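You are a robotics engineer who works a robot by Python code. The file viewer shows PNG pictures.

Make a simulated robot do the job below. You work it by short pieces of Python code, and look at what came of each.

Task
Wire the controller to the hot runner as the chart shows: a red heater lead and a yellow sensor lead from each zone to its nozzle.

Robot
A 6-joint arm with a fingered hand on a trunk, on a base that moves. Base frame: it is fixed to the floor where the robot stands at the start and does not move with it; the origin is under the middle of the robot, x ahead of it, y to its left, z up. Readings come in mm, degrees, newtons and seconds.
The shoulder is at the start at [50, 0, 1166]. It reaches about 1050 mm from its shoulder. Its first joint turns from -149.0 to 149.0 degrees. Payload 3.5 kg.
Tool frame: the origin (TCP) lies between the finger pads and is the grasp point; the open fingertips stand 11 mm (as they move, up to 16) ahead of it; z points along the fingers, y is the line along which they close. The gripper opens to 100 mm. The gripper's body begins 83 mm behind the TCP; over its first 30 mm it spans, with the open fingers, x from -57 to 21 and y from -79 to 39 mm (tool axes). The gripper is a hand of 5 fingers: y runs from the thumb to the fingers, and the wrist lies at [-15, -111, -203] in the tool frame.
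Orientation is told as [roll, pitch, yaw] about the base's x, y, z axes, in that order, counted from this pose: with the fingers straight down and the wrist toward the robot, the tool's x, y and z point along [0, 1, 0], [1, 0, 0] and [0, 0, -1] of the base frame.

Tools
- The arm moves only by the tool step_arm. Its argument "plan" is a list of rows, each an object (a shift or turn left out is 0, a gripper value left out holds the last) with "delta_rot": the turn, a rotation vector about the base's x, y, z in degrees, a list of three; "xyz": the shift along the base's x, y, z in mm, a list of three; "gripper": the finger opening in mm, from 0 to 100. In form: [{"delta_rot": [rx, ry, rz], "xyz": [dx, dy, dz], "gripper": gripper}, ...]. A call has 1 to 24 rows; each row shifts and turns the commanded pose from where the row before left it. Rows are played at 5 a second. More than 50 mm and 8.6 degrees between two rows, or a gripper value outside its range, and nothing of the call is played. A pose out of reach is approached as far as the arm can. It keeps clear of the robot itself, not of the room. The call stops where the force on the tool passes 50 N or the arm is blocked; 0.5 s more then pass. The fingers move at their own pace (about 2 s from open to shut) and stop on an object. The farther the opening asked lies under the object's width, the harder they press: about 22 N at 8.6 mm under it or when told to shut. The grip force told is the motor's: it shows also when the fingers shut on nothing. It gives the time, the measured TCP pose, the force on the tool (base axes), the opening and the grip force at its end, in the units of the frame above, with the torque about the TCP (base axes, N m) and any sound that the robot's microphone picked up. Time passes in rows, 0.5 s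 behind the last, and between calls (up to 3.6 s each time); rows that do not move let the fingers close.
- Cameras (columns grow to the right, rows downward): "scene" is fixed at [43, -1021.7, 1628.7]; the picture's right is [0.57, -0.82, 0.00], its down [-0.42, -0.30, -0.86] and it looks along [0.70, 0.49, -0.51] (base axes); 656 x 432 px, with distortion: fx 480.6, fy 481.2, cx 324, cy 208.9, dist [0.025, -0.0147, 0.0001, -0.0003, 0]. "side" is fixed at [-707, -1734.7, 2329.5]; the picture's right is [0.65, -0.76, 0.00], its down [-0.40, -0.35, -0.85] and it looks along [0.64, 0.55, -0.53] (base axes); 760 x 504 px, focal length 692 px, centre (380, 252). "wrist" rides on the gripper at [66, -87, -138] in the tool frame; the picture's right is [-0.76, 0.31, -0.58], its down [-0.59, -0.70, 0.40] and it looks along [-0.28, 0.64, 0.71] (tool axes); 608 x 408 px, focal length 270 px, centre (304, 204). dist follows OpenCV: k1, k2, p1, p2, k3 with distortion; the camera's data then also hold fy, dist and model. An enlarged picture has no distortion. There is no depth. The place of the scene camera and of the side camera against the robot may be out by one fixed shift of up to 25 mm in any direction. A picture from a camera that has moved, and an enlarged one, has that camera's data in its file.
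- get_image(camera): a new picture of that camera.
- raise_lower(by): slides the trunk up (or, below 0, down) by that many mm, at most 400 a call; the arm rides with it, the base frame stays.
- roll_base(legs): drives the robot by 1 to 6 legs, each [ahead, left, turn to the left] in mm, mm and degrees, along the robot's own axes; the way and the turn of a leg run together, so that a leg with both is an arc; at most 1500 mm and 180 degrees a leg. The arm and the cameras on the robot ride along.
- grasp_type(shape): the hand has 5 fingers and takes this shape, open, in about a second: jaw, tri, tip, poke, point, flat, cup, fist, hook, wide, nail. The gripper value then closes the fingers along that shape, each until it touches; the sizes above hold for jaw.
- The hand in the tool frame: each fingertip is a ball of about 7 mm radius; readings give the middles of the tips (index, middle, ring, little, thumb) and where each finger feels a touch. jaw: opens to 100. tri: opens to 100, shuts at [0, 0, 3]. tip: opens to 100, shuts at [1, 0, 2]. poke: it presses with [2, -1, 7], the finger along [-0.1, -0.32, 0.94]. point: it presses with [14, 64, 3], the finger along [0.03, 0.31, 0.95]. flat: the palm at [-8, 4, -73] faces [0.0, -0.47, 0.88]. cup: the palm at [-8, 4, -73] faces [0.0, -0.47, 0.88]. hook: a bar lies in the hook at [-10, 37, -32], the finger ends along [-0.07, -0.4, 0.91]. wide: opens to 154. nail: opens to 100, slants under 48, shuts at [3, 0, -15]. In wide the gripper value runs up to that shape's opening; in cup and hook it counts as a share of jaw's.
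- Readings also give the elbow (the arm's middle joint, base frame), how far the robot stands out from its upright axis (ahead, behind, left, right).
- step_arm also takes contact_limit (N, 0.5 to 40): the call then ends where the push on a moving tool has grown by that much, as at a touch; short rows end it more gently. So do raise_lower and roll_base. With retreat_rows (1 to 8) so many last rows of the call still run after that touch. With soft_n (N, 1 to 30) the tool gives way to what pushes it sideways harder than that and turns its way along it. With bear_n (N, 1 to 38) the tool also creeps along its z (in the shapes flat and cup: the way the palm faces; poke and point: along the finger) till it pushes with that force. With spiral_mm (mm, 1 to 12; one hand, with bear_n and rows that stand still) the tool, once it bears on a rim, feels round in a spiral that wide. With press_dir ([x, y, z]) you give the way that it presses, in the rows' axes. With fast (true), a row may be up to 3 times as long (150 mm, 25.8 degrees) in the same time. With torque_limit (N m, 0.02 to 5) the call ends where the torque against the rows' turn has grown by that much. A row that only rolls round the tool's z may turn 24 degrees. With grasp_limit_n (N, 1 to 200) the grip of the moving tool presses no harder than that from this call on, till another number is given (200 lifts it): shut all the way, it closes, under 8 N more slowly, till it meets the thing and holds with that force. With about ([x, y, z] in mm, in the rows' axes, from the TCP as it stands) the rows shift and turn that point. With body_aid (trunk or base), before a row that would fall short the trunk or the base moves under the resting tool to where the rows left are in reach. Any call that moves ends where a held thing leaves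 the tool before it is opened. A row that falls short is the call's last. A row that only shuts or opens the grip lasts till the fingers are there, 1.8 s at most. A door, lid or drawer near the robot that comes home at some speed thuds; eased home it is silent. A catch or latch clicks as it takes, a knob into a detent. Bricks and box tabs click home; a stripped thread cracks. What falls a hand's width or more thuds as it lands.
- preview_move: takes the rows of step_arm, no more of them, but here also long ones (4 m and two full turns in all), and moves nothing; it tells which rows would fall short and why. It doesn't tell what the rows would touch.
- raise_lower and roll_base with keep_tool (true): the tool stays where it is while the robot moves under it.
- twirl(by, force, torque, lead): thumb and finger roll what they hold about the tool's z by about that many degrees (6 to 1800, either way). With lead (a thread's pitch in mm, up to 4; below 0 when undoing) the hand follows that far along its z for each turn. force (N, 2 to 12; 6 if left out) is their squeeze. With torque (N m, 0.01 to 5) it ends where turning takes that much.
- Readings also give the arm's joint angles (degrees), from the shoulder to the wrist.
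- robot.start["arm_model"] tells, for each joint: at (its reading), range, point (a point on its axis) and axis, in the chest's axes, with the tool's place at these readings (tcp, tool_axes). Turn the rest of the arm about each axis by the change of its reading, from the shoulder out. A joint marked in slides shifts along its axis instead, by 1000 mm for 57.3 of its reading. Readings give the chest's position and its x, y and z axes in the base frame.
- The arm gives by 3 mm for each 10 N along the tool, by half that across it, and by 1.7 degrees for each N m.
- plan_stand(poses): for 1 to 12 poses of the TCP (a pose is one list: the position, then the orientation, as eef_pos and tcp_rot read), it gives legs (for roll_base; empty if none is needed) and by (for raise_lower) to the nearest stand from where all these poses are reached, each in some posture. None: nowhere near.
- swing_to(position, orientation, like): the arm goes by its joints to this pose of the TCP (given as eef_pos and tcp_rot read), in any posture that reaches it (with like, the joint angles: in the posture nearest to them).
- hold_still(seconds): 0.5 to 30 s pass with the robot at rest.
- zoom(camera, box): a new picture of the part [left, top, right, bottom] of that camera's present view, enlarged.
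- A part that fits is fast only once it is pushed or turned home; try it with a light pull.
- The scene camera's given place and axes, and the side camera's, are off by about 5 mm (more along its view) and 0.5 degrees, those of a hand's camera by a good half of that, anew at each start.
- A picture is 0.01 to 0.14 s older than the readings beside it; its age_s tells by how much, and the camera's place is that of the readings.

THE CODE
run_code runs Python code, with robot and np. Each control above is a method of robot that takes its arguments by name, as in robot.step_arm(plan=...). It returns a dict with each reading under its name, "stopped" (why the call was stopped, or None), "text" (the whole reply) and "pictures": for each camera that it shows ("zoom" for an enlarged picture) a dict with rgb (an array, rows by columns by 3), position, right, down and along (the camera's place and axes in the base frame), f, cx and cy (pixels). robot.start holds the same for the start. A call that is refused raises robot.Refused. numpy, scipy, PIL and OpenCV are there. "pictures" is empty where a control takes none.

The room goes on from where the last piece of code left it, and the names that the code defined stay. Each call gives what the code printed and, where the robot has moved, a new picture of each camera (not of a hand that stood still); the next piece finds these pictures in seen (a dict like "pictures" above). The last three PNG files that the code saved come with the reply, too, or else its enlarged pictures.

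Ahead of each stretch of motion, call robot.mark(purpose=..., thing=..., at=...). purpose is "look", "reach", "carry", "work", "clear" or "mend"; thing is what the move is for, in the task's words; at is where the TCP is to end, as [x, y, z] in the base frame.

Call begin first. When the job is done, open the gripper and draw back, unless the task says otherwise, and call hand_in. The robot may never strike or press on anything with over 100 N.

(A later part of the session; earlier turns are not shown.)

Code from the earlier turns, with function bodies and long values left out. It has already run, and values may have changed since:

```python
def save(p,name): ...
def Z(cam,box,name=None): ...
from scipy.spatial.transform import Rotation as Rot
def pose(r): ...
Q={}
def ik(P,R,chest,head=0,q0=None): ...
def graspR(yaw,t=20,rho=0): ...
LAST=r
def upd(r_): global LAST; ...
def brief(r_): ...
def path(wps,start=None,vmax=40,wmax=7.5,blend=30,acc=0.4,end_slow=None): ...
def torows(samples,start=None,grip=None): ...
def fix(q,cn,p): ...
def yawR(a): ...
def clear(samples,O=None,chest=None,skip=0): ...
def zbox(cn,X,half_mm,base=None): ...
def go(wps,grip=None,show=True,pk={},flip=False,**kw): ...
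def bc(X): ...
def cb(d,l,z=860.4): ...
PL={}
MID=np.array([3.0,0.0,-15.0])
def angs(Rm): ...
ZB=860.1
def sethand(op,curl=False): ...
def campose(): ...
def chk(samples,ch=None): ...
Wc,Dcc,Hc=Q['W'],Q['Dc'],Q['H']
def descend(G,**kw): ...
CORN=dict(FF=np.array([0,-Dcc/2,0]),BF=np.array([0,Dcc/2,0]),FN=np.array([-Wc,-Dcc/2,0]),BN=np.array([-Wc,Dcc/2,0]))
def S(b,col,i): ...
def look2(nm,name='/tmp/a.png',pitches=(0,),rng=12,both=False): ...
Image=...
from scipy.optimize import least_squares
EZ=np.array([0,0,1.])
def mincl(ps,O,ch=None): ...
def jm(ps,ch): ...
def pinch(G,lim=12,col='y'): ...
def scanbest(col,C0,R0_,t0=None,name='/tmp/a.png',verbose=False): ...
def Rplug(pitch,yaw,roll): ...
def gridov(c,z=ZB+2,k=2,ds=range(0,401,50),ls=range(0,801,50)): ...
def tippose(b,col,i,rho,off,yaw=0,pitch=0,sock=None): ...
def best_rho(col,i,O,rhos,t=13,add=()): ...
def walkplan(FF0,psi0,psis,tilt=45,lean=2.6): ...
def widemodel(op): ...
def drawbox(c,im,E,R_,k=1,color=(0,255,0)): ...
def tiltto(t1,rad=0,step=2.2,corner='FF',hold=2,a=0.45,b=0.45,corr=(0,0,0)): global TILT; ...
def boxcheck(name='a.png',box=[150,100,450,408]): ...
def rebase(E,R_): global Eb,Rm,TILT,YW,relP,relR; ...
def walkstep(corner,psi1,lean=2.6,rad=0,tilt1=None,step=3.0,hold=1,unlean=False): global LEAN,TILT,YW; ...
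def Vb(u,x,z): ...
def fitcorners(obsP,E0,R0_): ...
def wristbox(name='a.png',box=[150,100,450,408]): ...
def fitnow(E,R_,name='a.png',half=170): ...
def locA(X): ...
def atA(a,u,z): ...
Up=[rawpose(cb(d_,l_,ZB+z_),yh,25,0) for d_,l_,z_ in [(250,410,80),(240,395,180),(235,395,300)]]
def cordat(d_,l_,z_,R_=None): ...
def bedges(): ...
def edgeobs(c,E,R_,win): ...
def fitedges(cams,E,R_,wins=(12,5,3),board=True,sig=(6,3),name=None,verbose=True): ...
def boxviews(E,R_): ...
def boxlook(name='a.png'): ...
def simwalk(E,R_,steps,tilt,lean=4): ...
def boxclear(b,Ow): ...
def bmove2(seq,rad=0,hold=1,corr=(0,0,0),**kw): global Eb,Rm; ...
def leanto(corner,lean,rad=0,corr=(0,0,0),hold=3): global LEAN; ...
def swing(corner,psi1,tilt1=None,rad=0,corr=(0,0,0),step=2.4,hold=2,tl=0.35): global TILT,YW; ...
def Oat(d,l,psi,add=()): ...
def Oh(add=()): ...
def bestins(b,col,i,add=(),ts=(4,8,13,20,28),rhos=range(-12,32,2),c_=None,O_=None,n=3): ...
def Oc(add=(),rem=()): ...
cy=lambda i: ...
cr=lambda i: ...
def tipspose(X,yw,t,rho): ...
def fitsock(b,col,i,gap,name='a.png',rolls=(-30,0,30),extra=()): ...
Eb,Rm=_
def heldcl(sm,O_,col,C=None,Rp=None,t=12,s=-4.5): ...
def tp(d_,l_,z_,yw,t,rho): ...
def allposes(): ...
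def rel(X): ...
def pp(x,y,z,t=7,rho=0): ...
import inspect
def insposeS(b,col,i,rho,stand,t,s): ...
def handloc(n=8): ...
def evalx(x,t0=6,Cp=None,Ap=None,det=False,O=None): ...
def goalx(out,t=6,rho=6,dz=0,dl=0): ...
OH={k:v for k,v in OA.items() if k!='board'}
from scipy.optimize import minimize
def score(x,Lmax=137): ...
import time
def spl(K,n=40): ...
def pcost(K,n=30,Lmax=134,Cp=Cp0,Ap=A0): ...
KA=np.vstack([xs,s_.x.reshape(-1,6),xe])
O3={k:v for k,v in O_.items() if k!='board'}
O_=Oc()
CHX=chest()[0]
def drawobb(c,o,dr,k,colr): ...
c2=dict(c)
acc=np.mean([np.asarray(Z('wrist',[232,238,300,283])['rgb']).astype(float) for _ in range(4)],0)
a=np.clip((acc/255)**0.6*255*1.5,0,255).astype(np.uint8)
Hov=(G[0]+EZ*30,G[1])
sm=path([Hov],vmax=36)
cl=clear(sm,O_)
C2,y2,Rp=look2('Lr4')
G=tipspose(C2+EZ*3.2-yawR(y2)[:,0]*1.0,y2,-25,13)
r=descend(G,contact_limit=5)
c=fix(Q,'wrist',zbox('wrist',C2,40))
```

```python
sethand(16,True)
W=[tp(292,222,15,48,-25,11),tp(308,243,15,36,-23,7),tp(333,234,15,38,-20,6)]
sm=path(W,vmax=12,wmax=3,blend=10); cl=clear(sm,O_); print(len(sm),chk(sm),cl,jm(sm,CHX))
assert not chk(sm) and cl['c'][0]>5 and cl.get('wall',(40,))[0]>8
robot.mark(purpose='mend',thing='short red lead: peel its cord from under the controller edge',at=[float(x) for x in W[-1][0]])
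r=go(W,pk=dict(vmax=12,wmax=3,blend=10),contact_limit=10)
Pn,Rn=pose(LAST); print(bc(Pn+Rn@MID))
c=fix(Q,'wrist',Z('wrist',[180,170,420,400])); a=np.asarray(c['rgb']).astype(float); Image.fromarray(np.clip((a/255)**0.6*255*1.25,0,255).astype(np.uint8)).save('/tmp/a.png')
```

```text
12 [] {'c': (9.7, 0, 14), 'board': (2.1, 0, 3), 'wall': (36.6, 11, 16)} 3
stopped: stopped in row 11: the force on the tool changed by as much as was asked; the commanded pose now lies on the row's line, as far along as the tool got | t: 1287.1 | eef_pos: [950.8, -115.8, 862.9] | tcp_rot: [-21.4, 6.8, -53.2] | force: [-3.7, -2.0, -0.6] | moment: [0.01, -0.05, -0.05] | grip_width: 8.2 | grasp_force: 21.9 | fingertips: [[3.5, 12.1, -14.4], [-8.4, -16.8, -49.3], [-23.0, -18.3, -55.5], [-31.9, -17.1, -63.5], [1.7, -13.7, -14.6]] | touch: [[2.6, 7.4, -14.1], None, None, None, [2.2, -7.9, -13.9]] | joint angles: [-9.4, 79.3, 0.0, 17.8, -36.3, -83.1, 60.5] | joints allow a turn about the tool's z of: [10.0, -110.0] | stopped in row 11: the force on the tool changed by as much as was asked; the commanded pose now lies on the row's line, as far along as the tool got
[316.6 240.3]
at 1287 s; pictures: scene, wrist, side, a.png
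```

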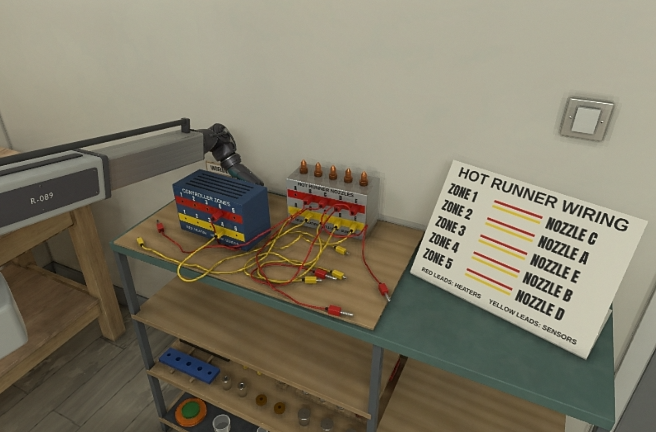

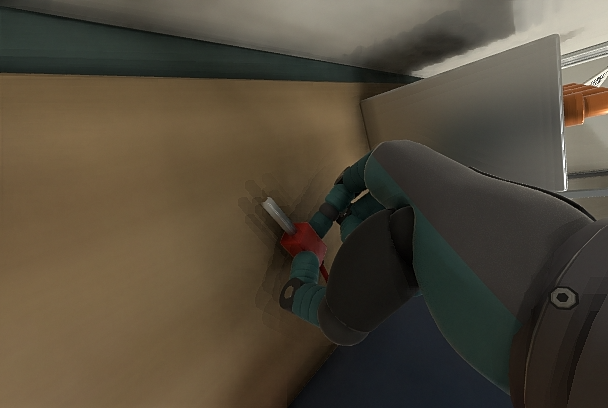

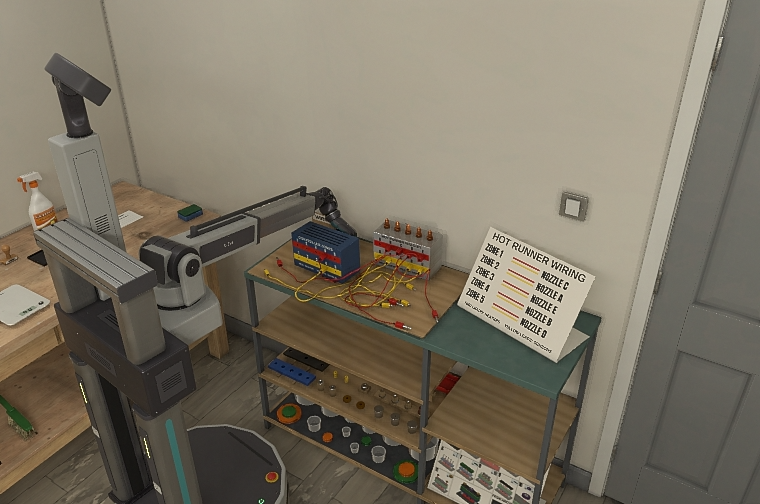

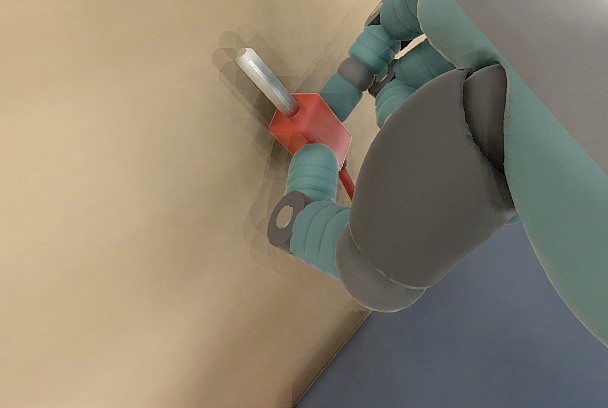

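```python
u=yawR(27)[:,0]; Ps=pose(LAST)[0].copy()
for i in range(9):
    r=upd(robot.step_arm(plan=[{'xyz':[float(x) for x in u*2.5]}]))
    F=np.array(r['force']); tt=r.get('touch'); print(round((pose(r)[0]-Ps)@u,1),F,round(np.linalg.norm(F),1),r['grip_width'],r['grasp_force'],tt and (tt[0],tt[4]),r['fingertips'][0],r['fingertips'][4],r.get('heard'),r['stopped'])
    if np.linalg.norm(F)>15.5 or r['stopped'] or r['grip_width']<6: break
Pn,Rn=pose(LAST); print(bc(Pn+Rn@MID))
c=fix(Q,'wrist',Z('wrist',[180,170,420,400])); a=np.asarray(c['rgb']).astype(float); Image.fromarray(np.clip((a/255)**0.6*255*1.25,0,255).astype(np.uint8)).save('/tmp/a.png')
```

```text
0.6 [-5.4 -4.1 -1.5] 6.9 8.2 22.0 ([3.9, 7.8, -14.3], [0.9, -8.0, -14.5]) [3.5, 12.1, -14.4] [1.7, -13.7, -14.6] None None
2.4 [-7.8 -5.3 -0.8] 9.5 8.1 21.7 ([2.5, 8.5, -13.9], [1.0, -8.0, -13.7]) [3.5, 12.1, -14.4] [1.7, -13.7, -14.6] None None
3.9 [-9.6 -4.4 -1.1] 10.6 8.1 22.2 ([2.9, 8.3, -13.3], [1.1, -9.0, -13.9]) [3.5, 12.1, -14.4] [1.7, -13.7, -14.6] None None
6.0 [-9.4 -6.  -0.9] 11.2 8.1 22.1 ([2.3, 7.7, -12.4], [0.0, -8.2, -13.4]) [3.5, 12.1, -14.4] [0.7, -12.6, -14.7] None None
9.3 [-10.2  -5.2  -0.4] 11.5 7.9 22.1 ([3.4, 8.0, -14.1], [-0.5, -7.5, -13.3]) [3.5, 12.1, -14.4] [0.7, -12.6, -14.7] None None
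10.4 [-8.6 -5.8 -1.2] 10.4 7.8 21.9 ([3.1, 8.0, -14.4], [0.1, -8.5, -13.2]) [3.5, 12.1, -14.4] [0.7, -12.6, -14.7] None None
13.1 [-9.2 -7.7 -1.9] 12.1 7.7 22.1 ([3.4, 7.4, -14.2], [1.1, -7.5, -12.5]) [3.5, 12.1, -14.4] [0.7, -12.6, -14.7] None None
17.6 [-7.8 -6.5 -2.5] 10.5 7.2 22.2 ([3.4, 8.5, -14.2], [1.9, -7.1, -12.8]) [5.2, 10.9, -14.6] [3.7, -13.0, -13.7] None None
19.3 [-7.6 -6.2 -0.6] 9.8 7.2 22.1 ([2.5, 8.0, -13.8], [2.2, -8.5, -12.6]) [5.2, 10.9, -14.6] [3.7, -13.0, -13.7] None None
[335.2 235.2]
at 1293 s; pictures: scene, wrist, side, a.png
```

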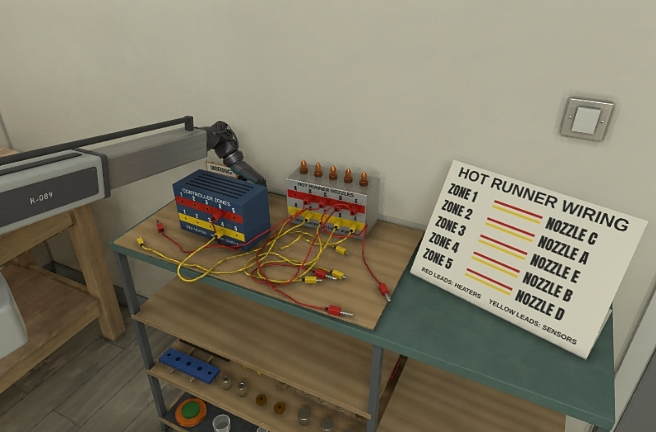

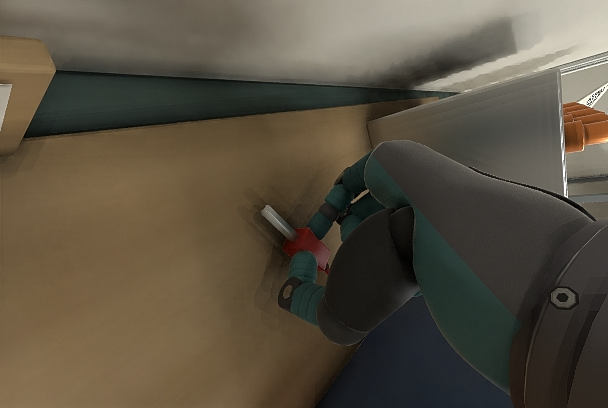

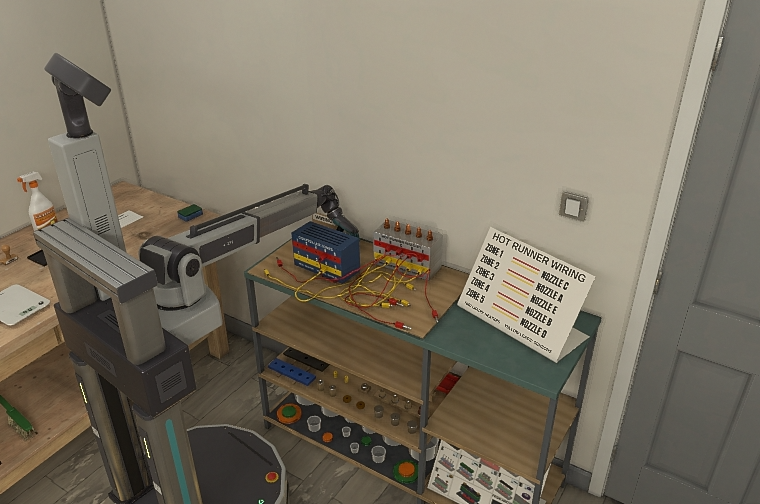

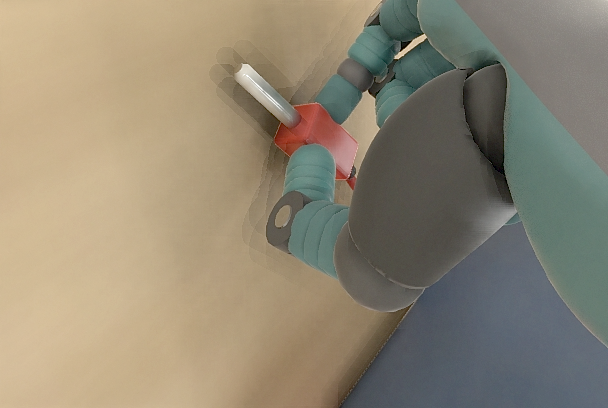

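```python
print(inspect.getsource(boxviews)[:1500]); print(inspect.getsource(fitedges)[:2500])
CHp,RHp=scanbest('r',np.array([-1,-1,-14.]),Rplug(-22,0,0),name='/tmp/b.png')
```

```text
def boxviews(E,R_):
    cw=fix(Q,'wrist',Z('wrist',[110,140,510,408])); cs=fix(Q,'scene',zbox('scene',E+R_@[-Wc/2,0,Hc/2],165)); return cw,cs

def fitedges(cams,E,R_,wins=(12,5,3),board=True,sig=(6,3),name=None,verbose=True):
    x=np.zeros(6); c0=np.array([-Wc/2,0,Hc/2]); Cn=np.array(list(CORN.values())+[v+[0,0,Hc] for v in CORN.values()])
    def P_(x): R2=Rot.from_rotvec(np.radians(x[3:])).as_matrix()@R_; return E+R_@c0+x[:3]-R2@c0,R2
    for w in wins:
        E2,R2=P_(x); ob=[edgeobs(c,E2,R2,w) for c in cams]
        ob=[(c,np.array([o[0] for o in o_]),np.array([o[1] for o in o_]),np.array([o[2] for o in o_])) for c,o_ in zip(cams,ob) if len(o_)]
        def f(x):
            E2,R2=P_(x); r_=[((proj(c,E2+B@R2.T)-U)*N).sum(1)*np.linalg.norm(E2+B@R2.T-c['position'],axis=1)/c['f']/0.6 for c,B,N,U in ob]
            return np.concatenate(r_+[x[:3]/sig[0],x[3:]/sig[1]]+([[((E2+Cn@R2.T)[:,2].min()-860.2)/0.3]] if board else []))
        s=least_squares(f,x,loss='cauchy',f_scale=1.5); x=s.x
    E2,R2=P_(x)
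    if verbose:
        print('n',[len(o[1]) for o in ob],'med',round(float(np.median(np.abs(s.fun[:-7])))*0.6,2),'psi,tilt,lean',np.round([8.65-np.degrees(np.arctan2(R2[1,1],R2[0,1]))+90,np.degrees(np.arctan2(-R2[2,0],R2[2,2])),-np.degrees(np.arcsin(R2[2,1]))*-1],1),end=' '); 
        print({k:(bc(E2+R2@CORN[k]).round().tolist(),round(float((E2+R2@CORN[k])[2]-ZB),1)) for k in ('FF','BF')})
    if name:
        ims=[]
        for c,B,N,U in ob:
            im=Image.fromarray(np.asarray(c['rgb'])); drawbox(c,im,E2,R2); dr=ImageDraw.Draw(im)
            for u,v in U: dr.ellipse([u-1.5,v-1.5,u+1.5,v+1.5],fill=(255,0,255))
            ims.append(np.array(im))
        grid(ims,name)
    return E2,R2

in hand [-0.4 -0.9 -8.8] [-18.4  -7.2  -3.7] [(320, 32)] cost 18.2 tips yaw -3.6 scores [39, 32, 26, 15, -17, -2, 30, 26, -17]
at 1297 s; pictures: b.png
```

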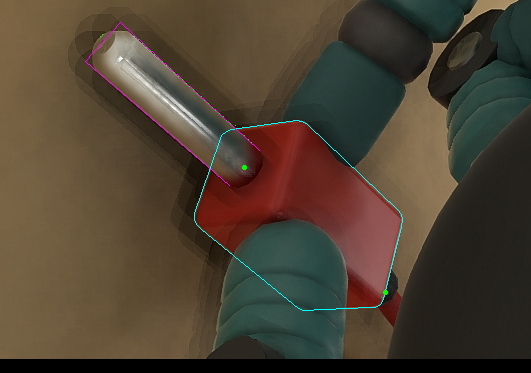

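```python
cs=fix(Q,'scene',zbox('scene',Eb+Rm@[-Wc/2,0,Hc/2],165)); cd=fix(Q,'side',zbox('side',Eb+Rm@[-Wc/2,0,Hc/2],165)); cw=fix(Q,'wrist',Z('wrist',[300,260,520,408]))
E2,R2=fitedges([cs,cd],Eb,Rm,name='/tmp/a.png')
E3,R3=fitedges([cs,cd,cw],Eb,Rm,name='/tmp/b.png')
print(bc(Eb+Rm@CORN['FF']),bc(Eb+Rm@CORN['BF']))
```

```text
n [95, 97] med 0.27 psi,tilt,lean [94.3 -1.8  0.3] {'FF': ([111.0, 369.0], 3.5), 'BF': ([219.0, 377.0], 4.0)}
n [95, 99, 18] med 0.34 psi,tilt,lean [94.3 -1.9  0.2] {'FF': ([108.0, 371.0], 5.3), 'BF': ([217.0, 379.0], 5.7)}
[110.  370.3] [218.8 377.3]
at 1302 s; pictures: a.png, b.png
```

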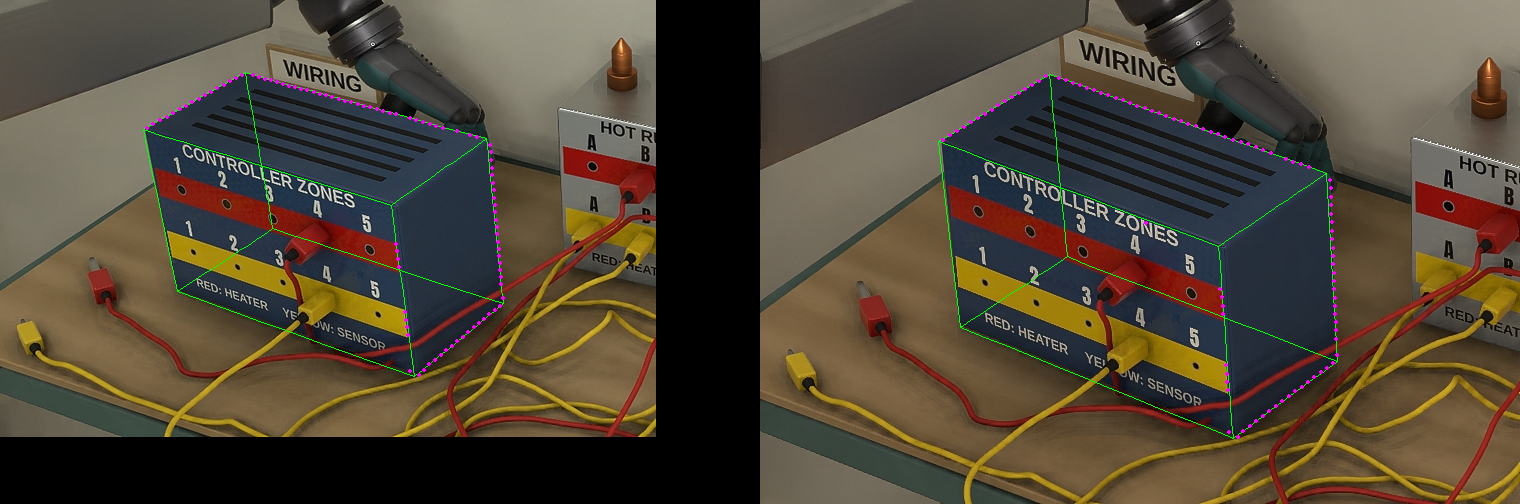

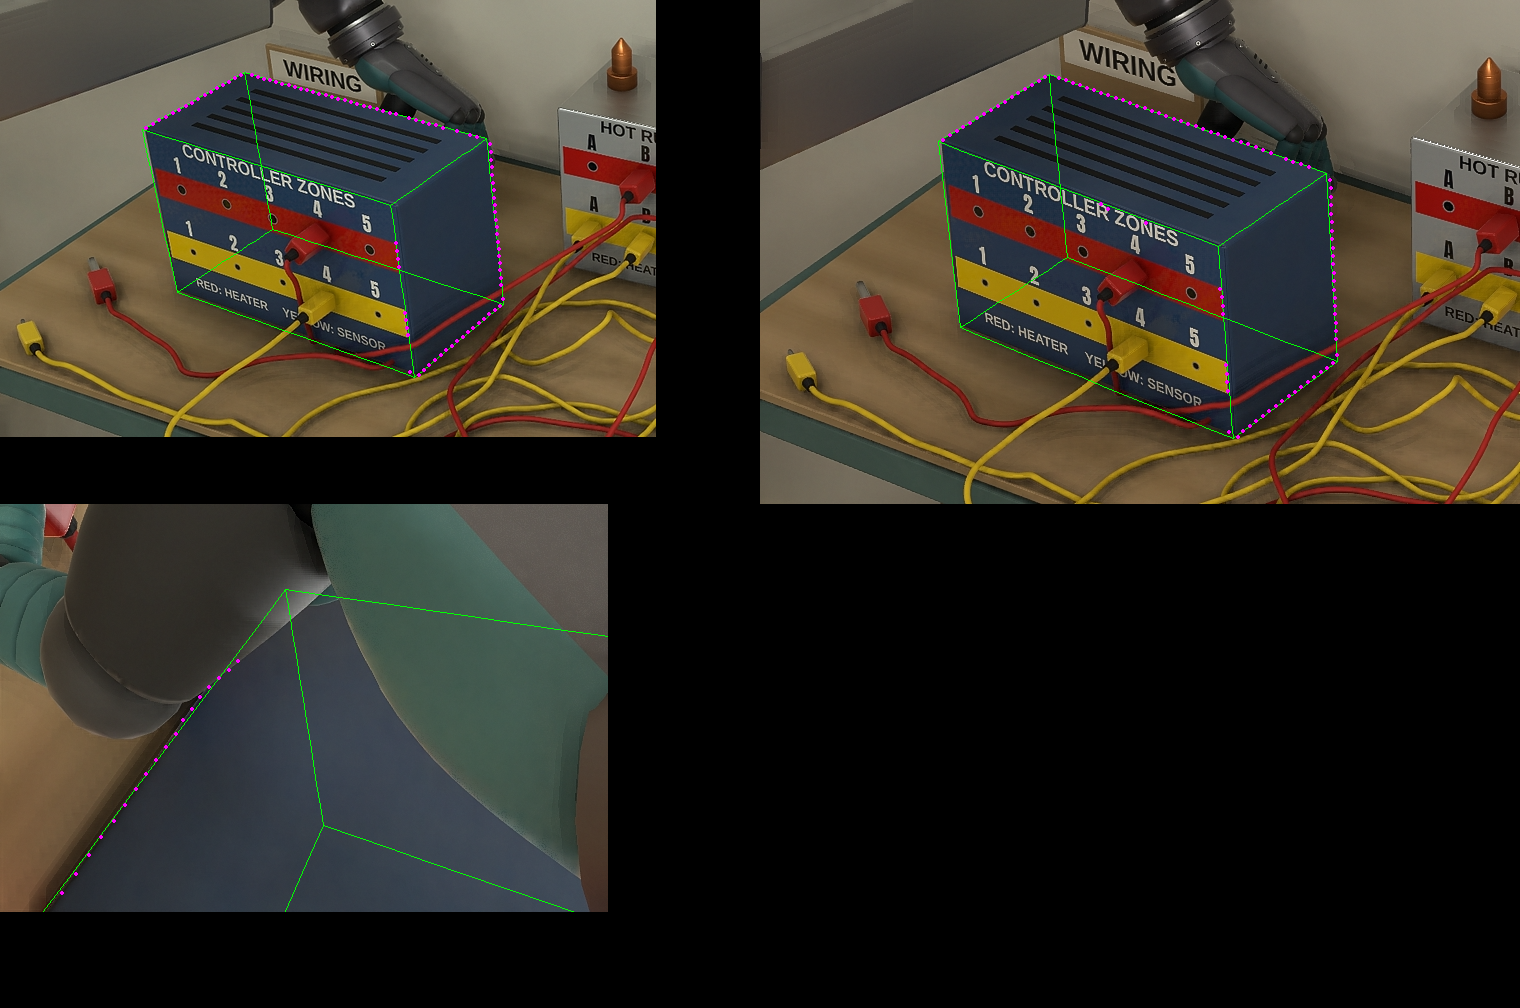

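```python
r=upd(robot.hold_still(seconds=0.5)); brief(r)
CHp,RHp=scanbest('r',CHp,RHp,name='/tmp/b.png')
Pc,Rc,Pn,Rn=campose(); Cw=Pc+Rc@CHp; Aw=Rc@RHp; print(bc(Cw),Cw[2]-ZB,angs(Aw),'boot',bc(Cw-Aw[:,0]*23))
```

```text
stopped: None | t: 1302.2 | eef_pos: [972.7, -105.6, 862.9] | tcp_rot: [-21.0, 6.6, -52.6] | force: [-0.7, -0.3, 0.0] | mean force: [0.02, -0.38, -0.35] | moment: [0.02, -0.03, 0.03] | grip_width: 7.2 | grasp_force: 22.0 | fingertips: [[3.8, 12.1, -14.6], [-8.4, -16.8, -49.3], [-23.0, -18.3, -55.5], [-31.9, -17.1, -63.5], [4.5, -14.0, -15.5]] | touch: [[4.2, 8.2, -13.8], None, None, None, [2.6, -7.4, -13.0]] | joint angles: [-9.9, 79.6, 0.0, 18.9, -36.2, -82.9, 60.5]
in hand [-0.1 -1.  -8.8] [-18.9  -1.   -3.5] [(301, 30)] cost 13.2 tips yaw 1.5 scores [32, 27, 25, -1, -22, 0, 19, 8, -22]
[334.4 235.2] 9.838637030823065 [-2.  38.6 -3.2] boot [314.5 246.7]
at 1302 s; pictures: scene, wrist, side, b.png
```

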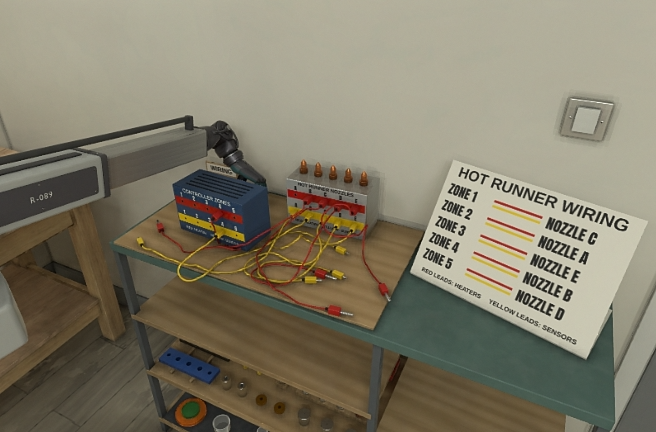

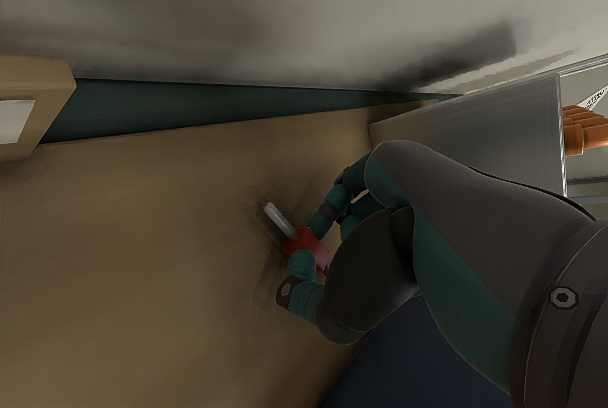

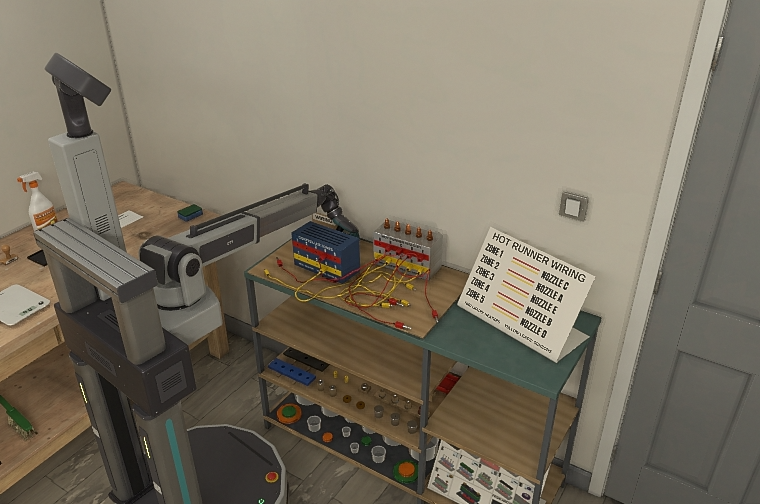

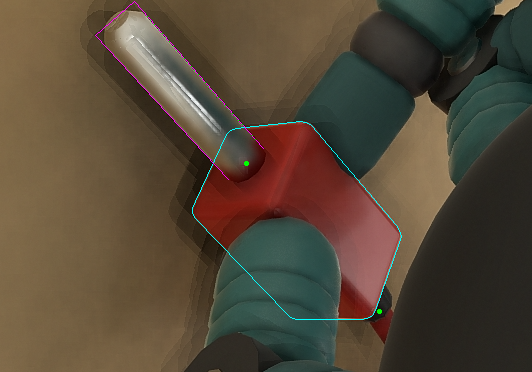

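```python
for k_ in range(2):
    cs=fix(Q,'scene',zbox('scene',Eb+Rm@[-Wc/2,0,Hc/2],165)); cd=fix(Q,'side',zbox('side',Eb+Rm@[-Wc/2,0,Hc/2],165)); cw=fix(Q,'wrist',Z('wrist',[300,260,520,408]))
    E2,R2=fitedges([cs,cd],Eb,Rm); E3,R3=fitedges([cs,cd,cw],Eb,Rm)
    print([ (bc(E_+R_@(CORN['BF']+[0,0,Hc])).round(1),bc(E_+R_@(CORN['BN']+[0,0,Hc])).round(1)) for E_,R_ in ((Eb,Rm),(E2,R2),(E3,R3))])
sethand(25)
for d_,l_,yw_ in ((332,236,38),(328,244,28),(326,248,22),(322,252,18)):
    print(d_,l_,yw_,[(t,mincl([tp(d_,l_,9,yw_,t,rho)],O3),jm([tp(d_,l_,9,yw_,t,rho)],CHX)) for t,rho in ((4,2),(-15,5))])
```

```text
n [96, 96] med 0.3 psi,tilt,lean [94.3 -1.8  0.3] {'FF': ([110.0, 369.0], 3.7), 'BF': ([219.0, 378.0], 4.2)}
n [94, 98, 17] med 0.36 psi,tilt,lean [94.3 -1.9  0.3] {'FF': ([109.0, 371.0], 4.9), 'BF': ([217.0, 379.0], 5.5)}
[(array([219.3, 373.7]), array([234.6, 136. ])), (array([218.8, 372.9]), array([236.6, 135.5])), (array([217. , 374.1]), array([234.9, 136.7]))]
n [95, 94] med 0.3 psi,tilt,lean [94.3 -1.8  0.2] {'FF': ([110.0, 369.0], 3.7), 'BF': ([219.0, 378.0], 4.1)}
n [96, 94, 17] med 0.37 psi,tilt,lean [94.3 -1.9  0.2] {'FF': ([109.0, 371.0], 5.0), 'BF': ([217.0, 379.0], 5.4)}
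[(array([219.3, 373.7]), array([234.6, 136. ])), (array([218.9, 372.9]), array([236.7, 135.5])), (array([217.1, 374.2]), array([235. , 136.7]))]
332 236 38 [(4, (3.8, 'c', 14), 24), (-15, (22.7, 'c', 17), 7)]
328 244 28 [(4, (9.2, 'c', 14), 21), (-15, (22.2, 'c', 17), 4)]
326 248 22 [(4, (13.6, 'c', 14), 19), (-15, (21.1, 'wall', 16), 1)]
322 252 18 [(4, (14.3, 'c', 14), 18), (-15, (18.1, 'wall', 16), 0)]
at 1302 s; pictures: 3082_zoom.png, 3084_zoom.png, 3085_zoom.png
```

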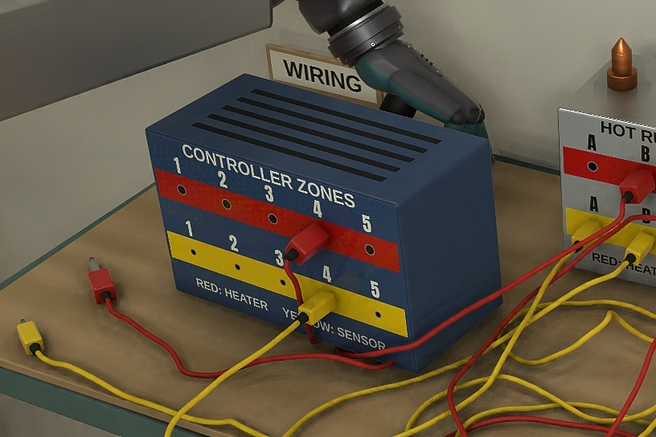

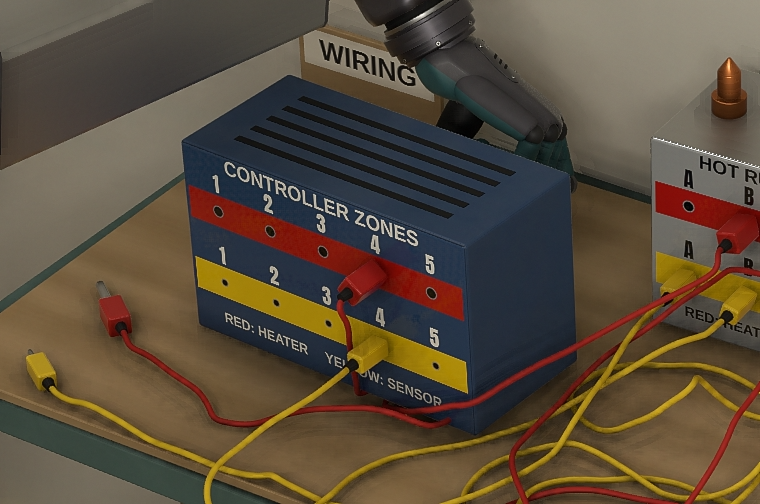

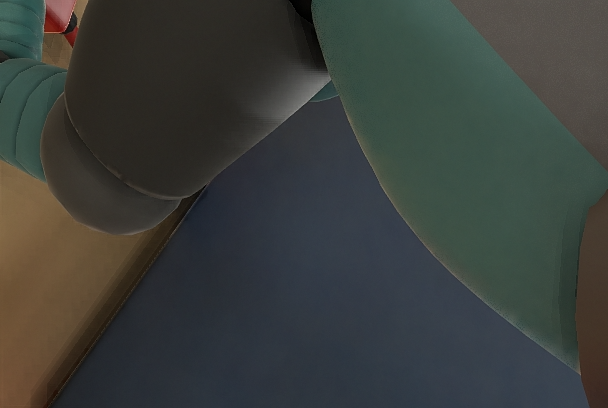

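```python
Sd=tp(327,245,14.5,25,-18,4); print(chk([Sd]),mincl([Sd],O3))
robot.mark(purpose='carry',thing='short red lead plug to a spot where it can be gripped upright',at=[float(x) for x in Sd[0]])
r=go([Sd],pk=dict(vmax=10,wmax=4),show=False); print(r['force'])
r=upd(robot.step_arm(plan=[{'gripper':26}])); 
Up=tp(323,246,16,25,4,2)
robot.mark(purpose='reach',thing='short red lead plug',at=[float(x) for x in Up[0]])
r=go([Up],pk=dict(vmax=10,wmax=6.5))
PL['Lr4']=(cb(326,245,ZB+8),25.)
C2,y2,Rp=look2('Lr4'); print(bc(C2))
```

```text
[(0, 3, np.float64(18.9))] (20.8, 'wall', 16)
Traceback (most recent call last):
  File "code672", line 3, in <module>
    r=go([Sd],pk=dict(vmax=10,wmax=4),show=False); print(r['force'])
  File "code38", line 12, in go
    if bad: raise RuntimeError(f'joint limits {bad}')
            ^^^^^^^^^^^^^^^^^^^^^^^^^^^^^^^^^^^^^^^^^
RuntimeError: joint limits [(0, 3, np.float64(19.0)), (1, 3, np.float64(19.0)), (2, 3, np.float64(18.9)), (3, 3, np.float64(18.9)), (4, 3, np.float64(18.9))]
at 1302 s; pictures: none, as the robot has not moved
```

```python
Sd=tp(325,243,15,26,-15,4); print(chk([Sd]),mincl([Sd],O3),ik(*Sd,CHX).round(1))
r=go([Sd],pk=dict(vmax=10,wmax=4),show=False,flip=True); print(r['force'])
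r=upd(robot.step_arm(plan=[{'gripper':26}])); 
Up=tp(322,244,16,25,3,1); print(mincl([Up],O3))
robot.mark(purpose='reach',thing='short red lead plug',at=[float(x) for x in Up[0]])
r=go([Up],pk=dict(vmax=10,wmax=6.5))
PL['Lr4']=(cb(324,243,ZB+8),26.)
C2,y2,Rp=look2('Lr4'); print(bc(C2))
```

```text
[] (25.8, 'c', 17) [ -9.8  79.5   0.   18.1 -36.  -84.2  73.6]
[-0.4, 0.2, -0.8]
(9.6, 'c', 14)
stopped: None | t: 1307.2 | eef_pos: [962.5, -115.4, 862.6] | tcp_rot: [3.0, 0.7, -65.5] | force: [0.1, -0.5, -0.2] | moment: [0.02, -0.02, 0.01] | grip_width: 26.3 | grasp_force: 0.1 | fingertips: [[1.9, 20.8, -12.9], [-8.4, -12.1, -31.3], [-23.9, -17.0, -40.3], [-33.3, -15.6, -47.8], [3.3, -20.9, -15.0]] | joint angles: [-8.8, 78.4, 0.0, 14.8, -36.7, -69.2, 86.4] | joints allow a turn about the tool's z of: [40.0, -160.0]
Lr4 was [ 966.1 -113.6] 26.0 now [ 969.4 -113.   867.9] pitch,yaw,roll [ 0.4 30.4 -0. ] [(465, 37)] 23.7
[327.4 242.8]
at 1307 s; pictures: scene, wrist, side, a.png
```

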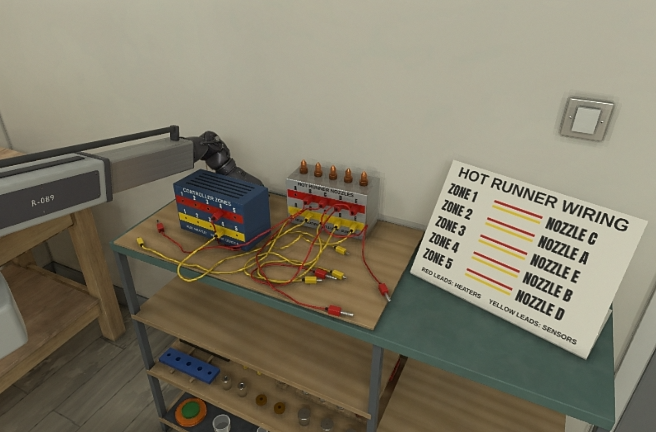

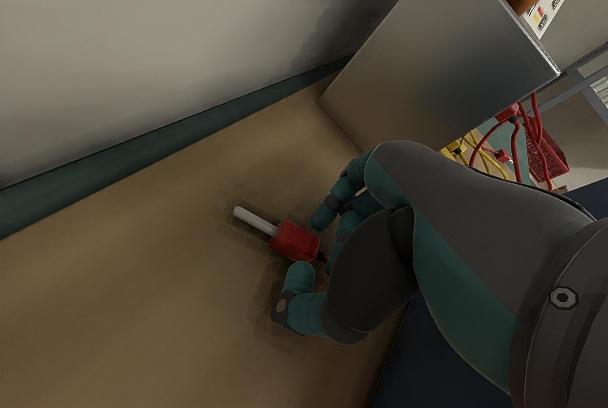

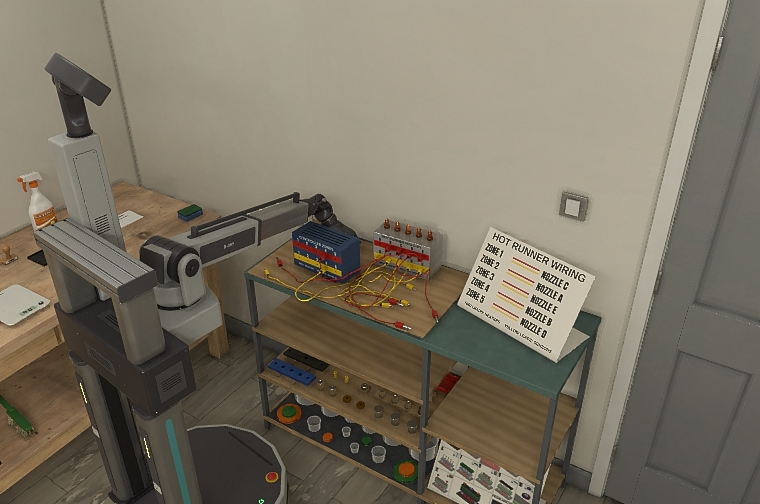

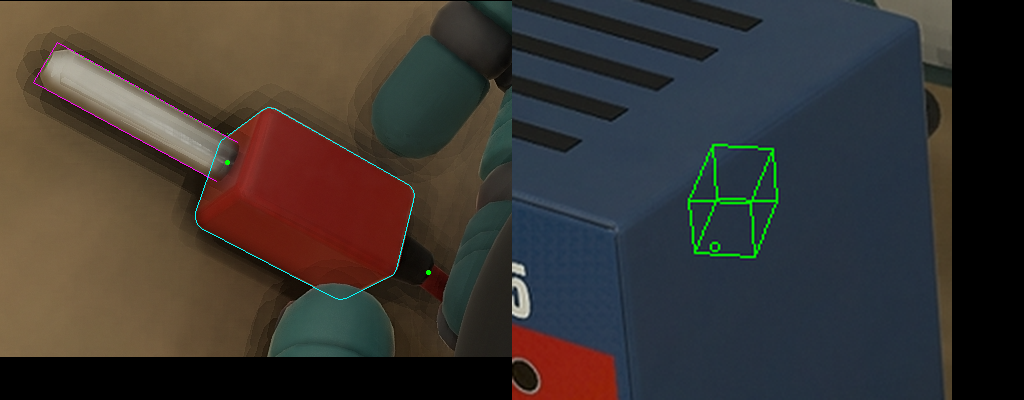

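```python
PL['Lr4']=(C2,y2)
G=tipspose(C2+EZ*0.6-yawR(y2)[:,0]*2.5,y2-1,4,1); print(mincl([G],O3))
r=descend(G)
if not r['stopped'] and np.linalg.norm(r['force'])<4:
    ok=pinch(G,22,'r'); print(ok)
sethand(16,True)
CH,RH=scanbest('r',np.array([5.5,-1,-14.]),Rplug(4,-1,0),t0=4); brief(LAST)
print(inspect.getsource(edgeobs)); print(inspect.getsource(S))
```

```text
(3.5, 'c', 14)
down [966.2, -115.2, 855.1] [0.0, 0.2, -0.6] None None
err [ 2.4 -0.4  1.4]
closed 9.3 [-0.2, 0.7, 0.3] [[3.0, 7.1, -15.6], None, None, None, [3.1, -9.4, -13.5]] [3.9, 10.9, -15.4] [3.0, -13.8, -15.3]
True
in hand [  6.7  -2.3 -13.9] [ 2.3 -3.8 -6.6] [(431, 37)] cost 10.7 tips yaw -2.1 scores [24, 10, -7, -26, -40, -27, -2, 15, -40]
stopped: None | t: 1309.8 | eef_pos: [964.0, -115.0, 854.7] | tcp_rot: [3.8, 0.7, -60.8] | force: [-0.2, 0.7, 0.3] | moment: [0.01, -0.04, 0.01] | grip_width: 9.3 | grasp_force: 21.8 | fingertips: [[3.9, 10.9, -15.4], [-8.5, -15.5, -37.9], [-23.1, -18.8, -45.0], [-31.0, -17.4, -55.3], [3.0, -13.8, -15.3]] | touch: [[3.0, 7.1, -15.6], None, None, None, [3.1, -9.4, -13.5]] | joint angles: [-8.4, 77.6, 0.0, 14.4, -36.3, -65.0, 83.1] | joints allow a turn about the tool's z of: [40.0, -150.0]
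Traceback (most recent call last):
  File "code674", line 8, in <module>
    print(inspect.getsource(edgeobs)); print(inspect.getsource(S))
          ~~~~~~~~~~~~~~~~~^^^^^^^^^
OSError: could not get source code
at 1310 s; pictures: scene, wrist, side, a.png
```

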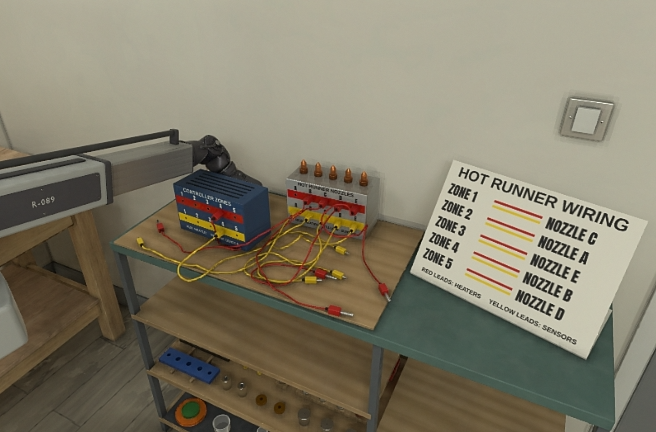

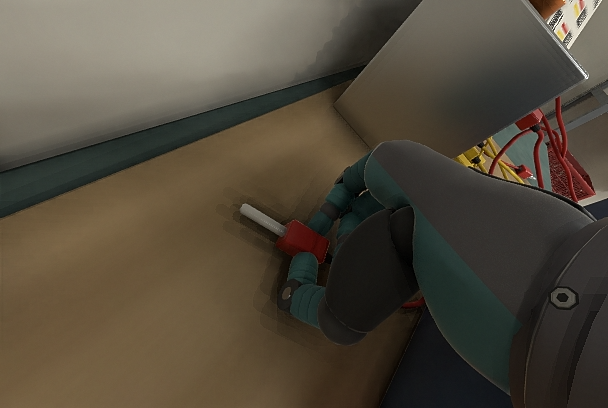

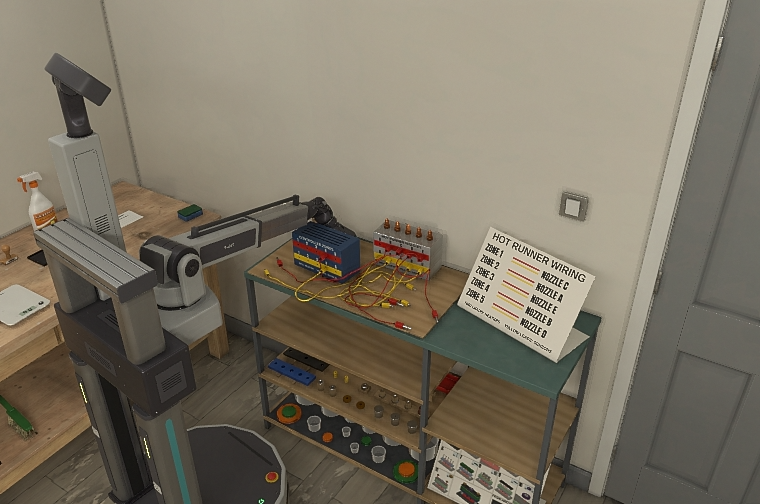

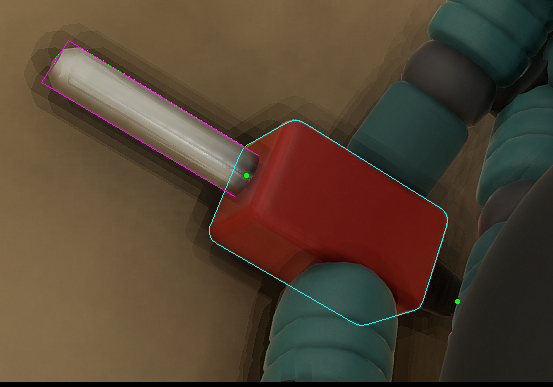

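```python
c=fix(Q,'wrist',Z('wrist',[370,275,472,343])); a=np.asarray(c['rgb']).astype(float); c2=dict(c); c2['rgb']=np.clip((a/255)**0.6*255*1.25,0,255).astype(np.uint8)
Image.fromarray(gridov(c2,k=1.5,ds=[225,240],ls=range(260,400,20))).save('/tmp/a.png')
del PL['Lr4']
def tostate(P_,R_):
    X=P_+R_@np.array([2.9,0,-14.4]); b=bc(X)
    s=least_squares(lambda v:Rot.from_matrix(graspR(*v)@R_.T).as_rotvec(),[10,0,0]); return np.array([b[0],b[1],X[2]-ZB,*s.x])
for rho in (-2,0,2,4,6):
    ps=[tippose('h','r',0,rho,(a,0,0)) for a in (-6,0,10,20,29.5)]; print(rho,[mincl([p],OH,CHX) for p in ps])
x0=tostate(*pose(LAST)); xe=tostate(*tippose('h','r',0,2,(-9,4,1))); print(x0.round(1),xe.round(1))
K0=KA[1:-1].copy(); K0[0]=[308,280,75,24,-7,0]; K0[:,3]+=[0,0,-2,-3]
xs=x0+[0,1,8,0,0,0]
T=time.time()
s_=minimize(lambda v:pcost(np.vstack([xs,v.reshape(-1,6),xe]),Cp=CH,Ap=RH[:,0],Lmax=133),K0.ravel(),method='L-BFGS-B',options=dict(maxiter=22,eps=0.15))
KB=np.vstack([xs,s_.x.reshape(-1,6),xe]); print(time.time()-T,s_.fun)
for x in spl(KB,22): print(x.round(0),[v if isinstance(v,(str,int)) else float(v) for v in evalx(x,Cp=CH,Ap=RH[:,0],det=True)])
```

```text
-2 [(3.3, 'c', 2), (8.3, 'c', 2), (9.9, 'hr1', 3), (6.1, 'hr1', 3), (5.9, 'h', 2)]
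0 [(4.1, 'c', 2), (9.0, 'c', 2), (9.3, 'hr1', 3), (5.4, 'hr1', 3), (5.4, 'hr1', 3)]
2 [(5.0, 'c', 2), (9.7, 'c', 2), (8.7, 'hr1', 3), (4.4, 'hr1', 3), (4.4, 'hr1', 3)]
4 [(5.9, 'c', 2), (10.5, 'c', 2), (7.9, 'hr1', 3), (3.2, 'hr1', 3), (3.2, 'hr1', 3)]
6 [(6.9, 'c', 2), (11.3, 'c', 2), (7.1, 'hr1', 3), (2.0, 'hr1', 3), (2.0, 'hr1', 3)]
[323.6 243.5   9.2  29.2   3.8   0.7] [236.5 427.  100.4   7.8   2.2   2. ]
81.47804570198059 91.10636281879404
[324. 245.  17.  29.   4.   1.] [5.3, 'c', 14, 6.7, 124, 22]
[321. 250.  28.  27.   1.  -1.] [12.8, 'c', 14, 16.9, 120, 20]
[317. 256.  38.  24.  -2.  -3.] [20.5, 'c', 14, 26.6, 117, 18]
[314. 262.  49.  21.  -5.  -5.] [28.8, 'c', 14, 36.4, 116, 16]
[310. 269.  59.  19.  -7.  -6.] [33.9, 'c', 13, 46.4, 115, 14]
[306. 277.  70.  17. -10.  -8.] [30.3, 'c', 10, 56.6, 115, 12]
[301. 285.  81.  14. -11.  -9.] [25.9, 'c', 10, 66.3, 117, 10]
[295. 294.  92.  12. -13. -11.] [21.1, 'c', 10, 75.7, 119, 9]
[289. 303. 102.  11. -15. -12.] [16.2, 'c', 10, 84.5, 122, 9]
[283. 313. 111.   9. -16. -12.] [12.2, 'c', 10, 92.1, 125, 8]
[276. 324. 118.   9. -18. -12.] [12.0, 'c', 10, 98.1, 129, 8]
[270. 335. 123.   9. -20. -11.] [13.8, 'c', 10, 101.8, 131, 8]
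[263. 347. 125.   9. -22.  -9.] [12.3, 'h', 4, 102.8, 133, 8]
[257. 358. 125.  11. -25.  -7.] [11.4, 'h', 4, 100.5, 134, 8]
[251. 370. 122.  13. -28.  -3.] [11.6, 'h', 4, 95.2, 133, 7]
[246. 382. 117.  14. -31.   1.] [10.2, 'c', 'p0', 89.1, 132, 6]
[241. 392. 112.  12. -31.   3.] [9.9, 'h', 'p9', 84.5, 132, 5]
[237. 402. 109.   7. -28.   4.] [10.9, 'c', 1, 83.2, 132, 5]
[234. 411. 107.   1. -22.   3.] [12.0, 'c', 1, 85.2, 131, 8]
[234. 417. 105.  -1. -15.   2.] [11.3, 'c', 1, 88.6, 131, 14]
[235. 422. 103.   2.  -6.   2.] [8.5, 'c', 2, 90.4, 131, 23]
[236. 427. 100.   8.   2.   2.] [6.2, 'c', 2, 90.2, 131, 33]
at 1310 s; pictures: a.png
```

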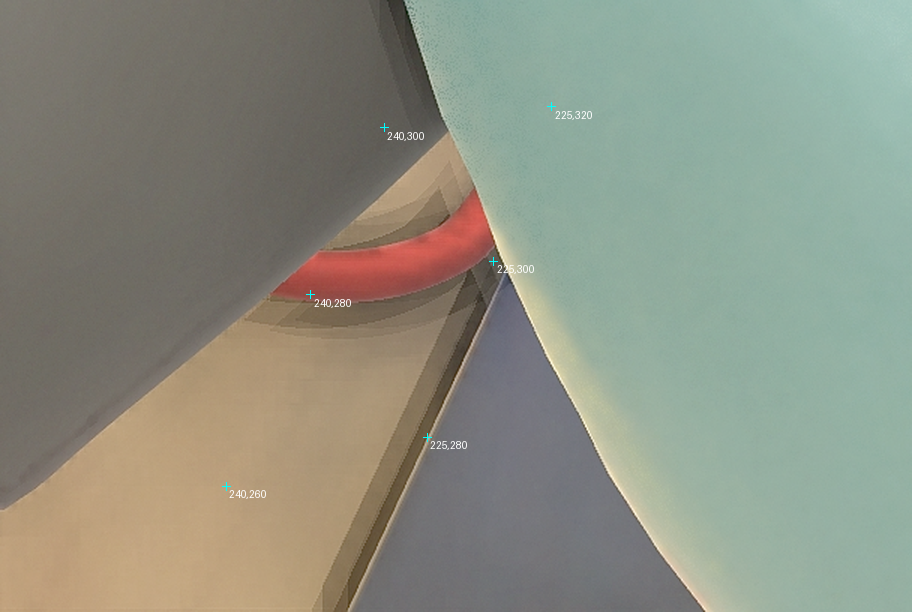

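```python
X=spl(KB,22); sm=[tp(*x) for x in X]
rows=torows(sm); print(max(np.linalg.norm(r_['delta_rot']) for r_ in rows))
if max(np.linalg.norm(r_['delta_rot']) for r_ in rows)>8.4:
    X=np.vstack([X[:17],[(X[i]+X[i+1])/2 if k else X[i] for i in range(17,21) for k in (0,1)],X[21:]]); X=np.delete(X,[1,3],0); sm=[tp(*x) for x in X]; rows=torows(sm)
print(len(rows),max(np.linalg.norm(r_['delta_rot']) for r_ in rows),chk(sm))
robot.mark(purpose='carry',thing='red heater lead of zone 2 to nozzle A',at=[float(x) for x in sm[-1][0]])
r=upd(robot.step_arm(plan=rows,contact_limit=5)); brief(r); print(tostate(*pose(LAST)).round(0))
c=fix(Q,'scene',zbox('scene',cb(230,400,ZB+70),90)); Image.fromarray(gridov(c,k=2,ds=[],ls=[])).save('/tmp/c.png')
```

```text
10.176606149206984
24 8.648760710566018 []
Traceback (most recent call last):
  File "code676", line 7, in <module>
    r=upd(robot.step_arm(plan=rows,contact_limit=5)); brief(r); print(tostate(*pose(LAST)).round(0))
          ~~~~~~~~~~~~~~^^^^^^^^^^^^^^^^^^^^^^^^^^^
Refused: row 2 steps farther than a row can; nothing moved
at 1310 s; pictures: scene, wrist, side
```

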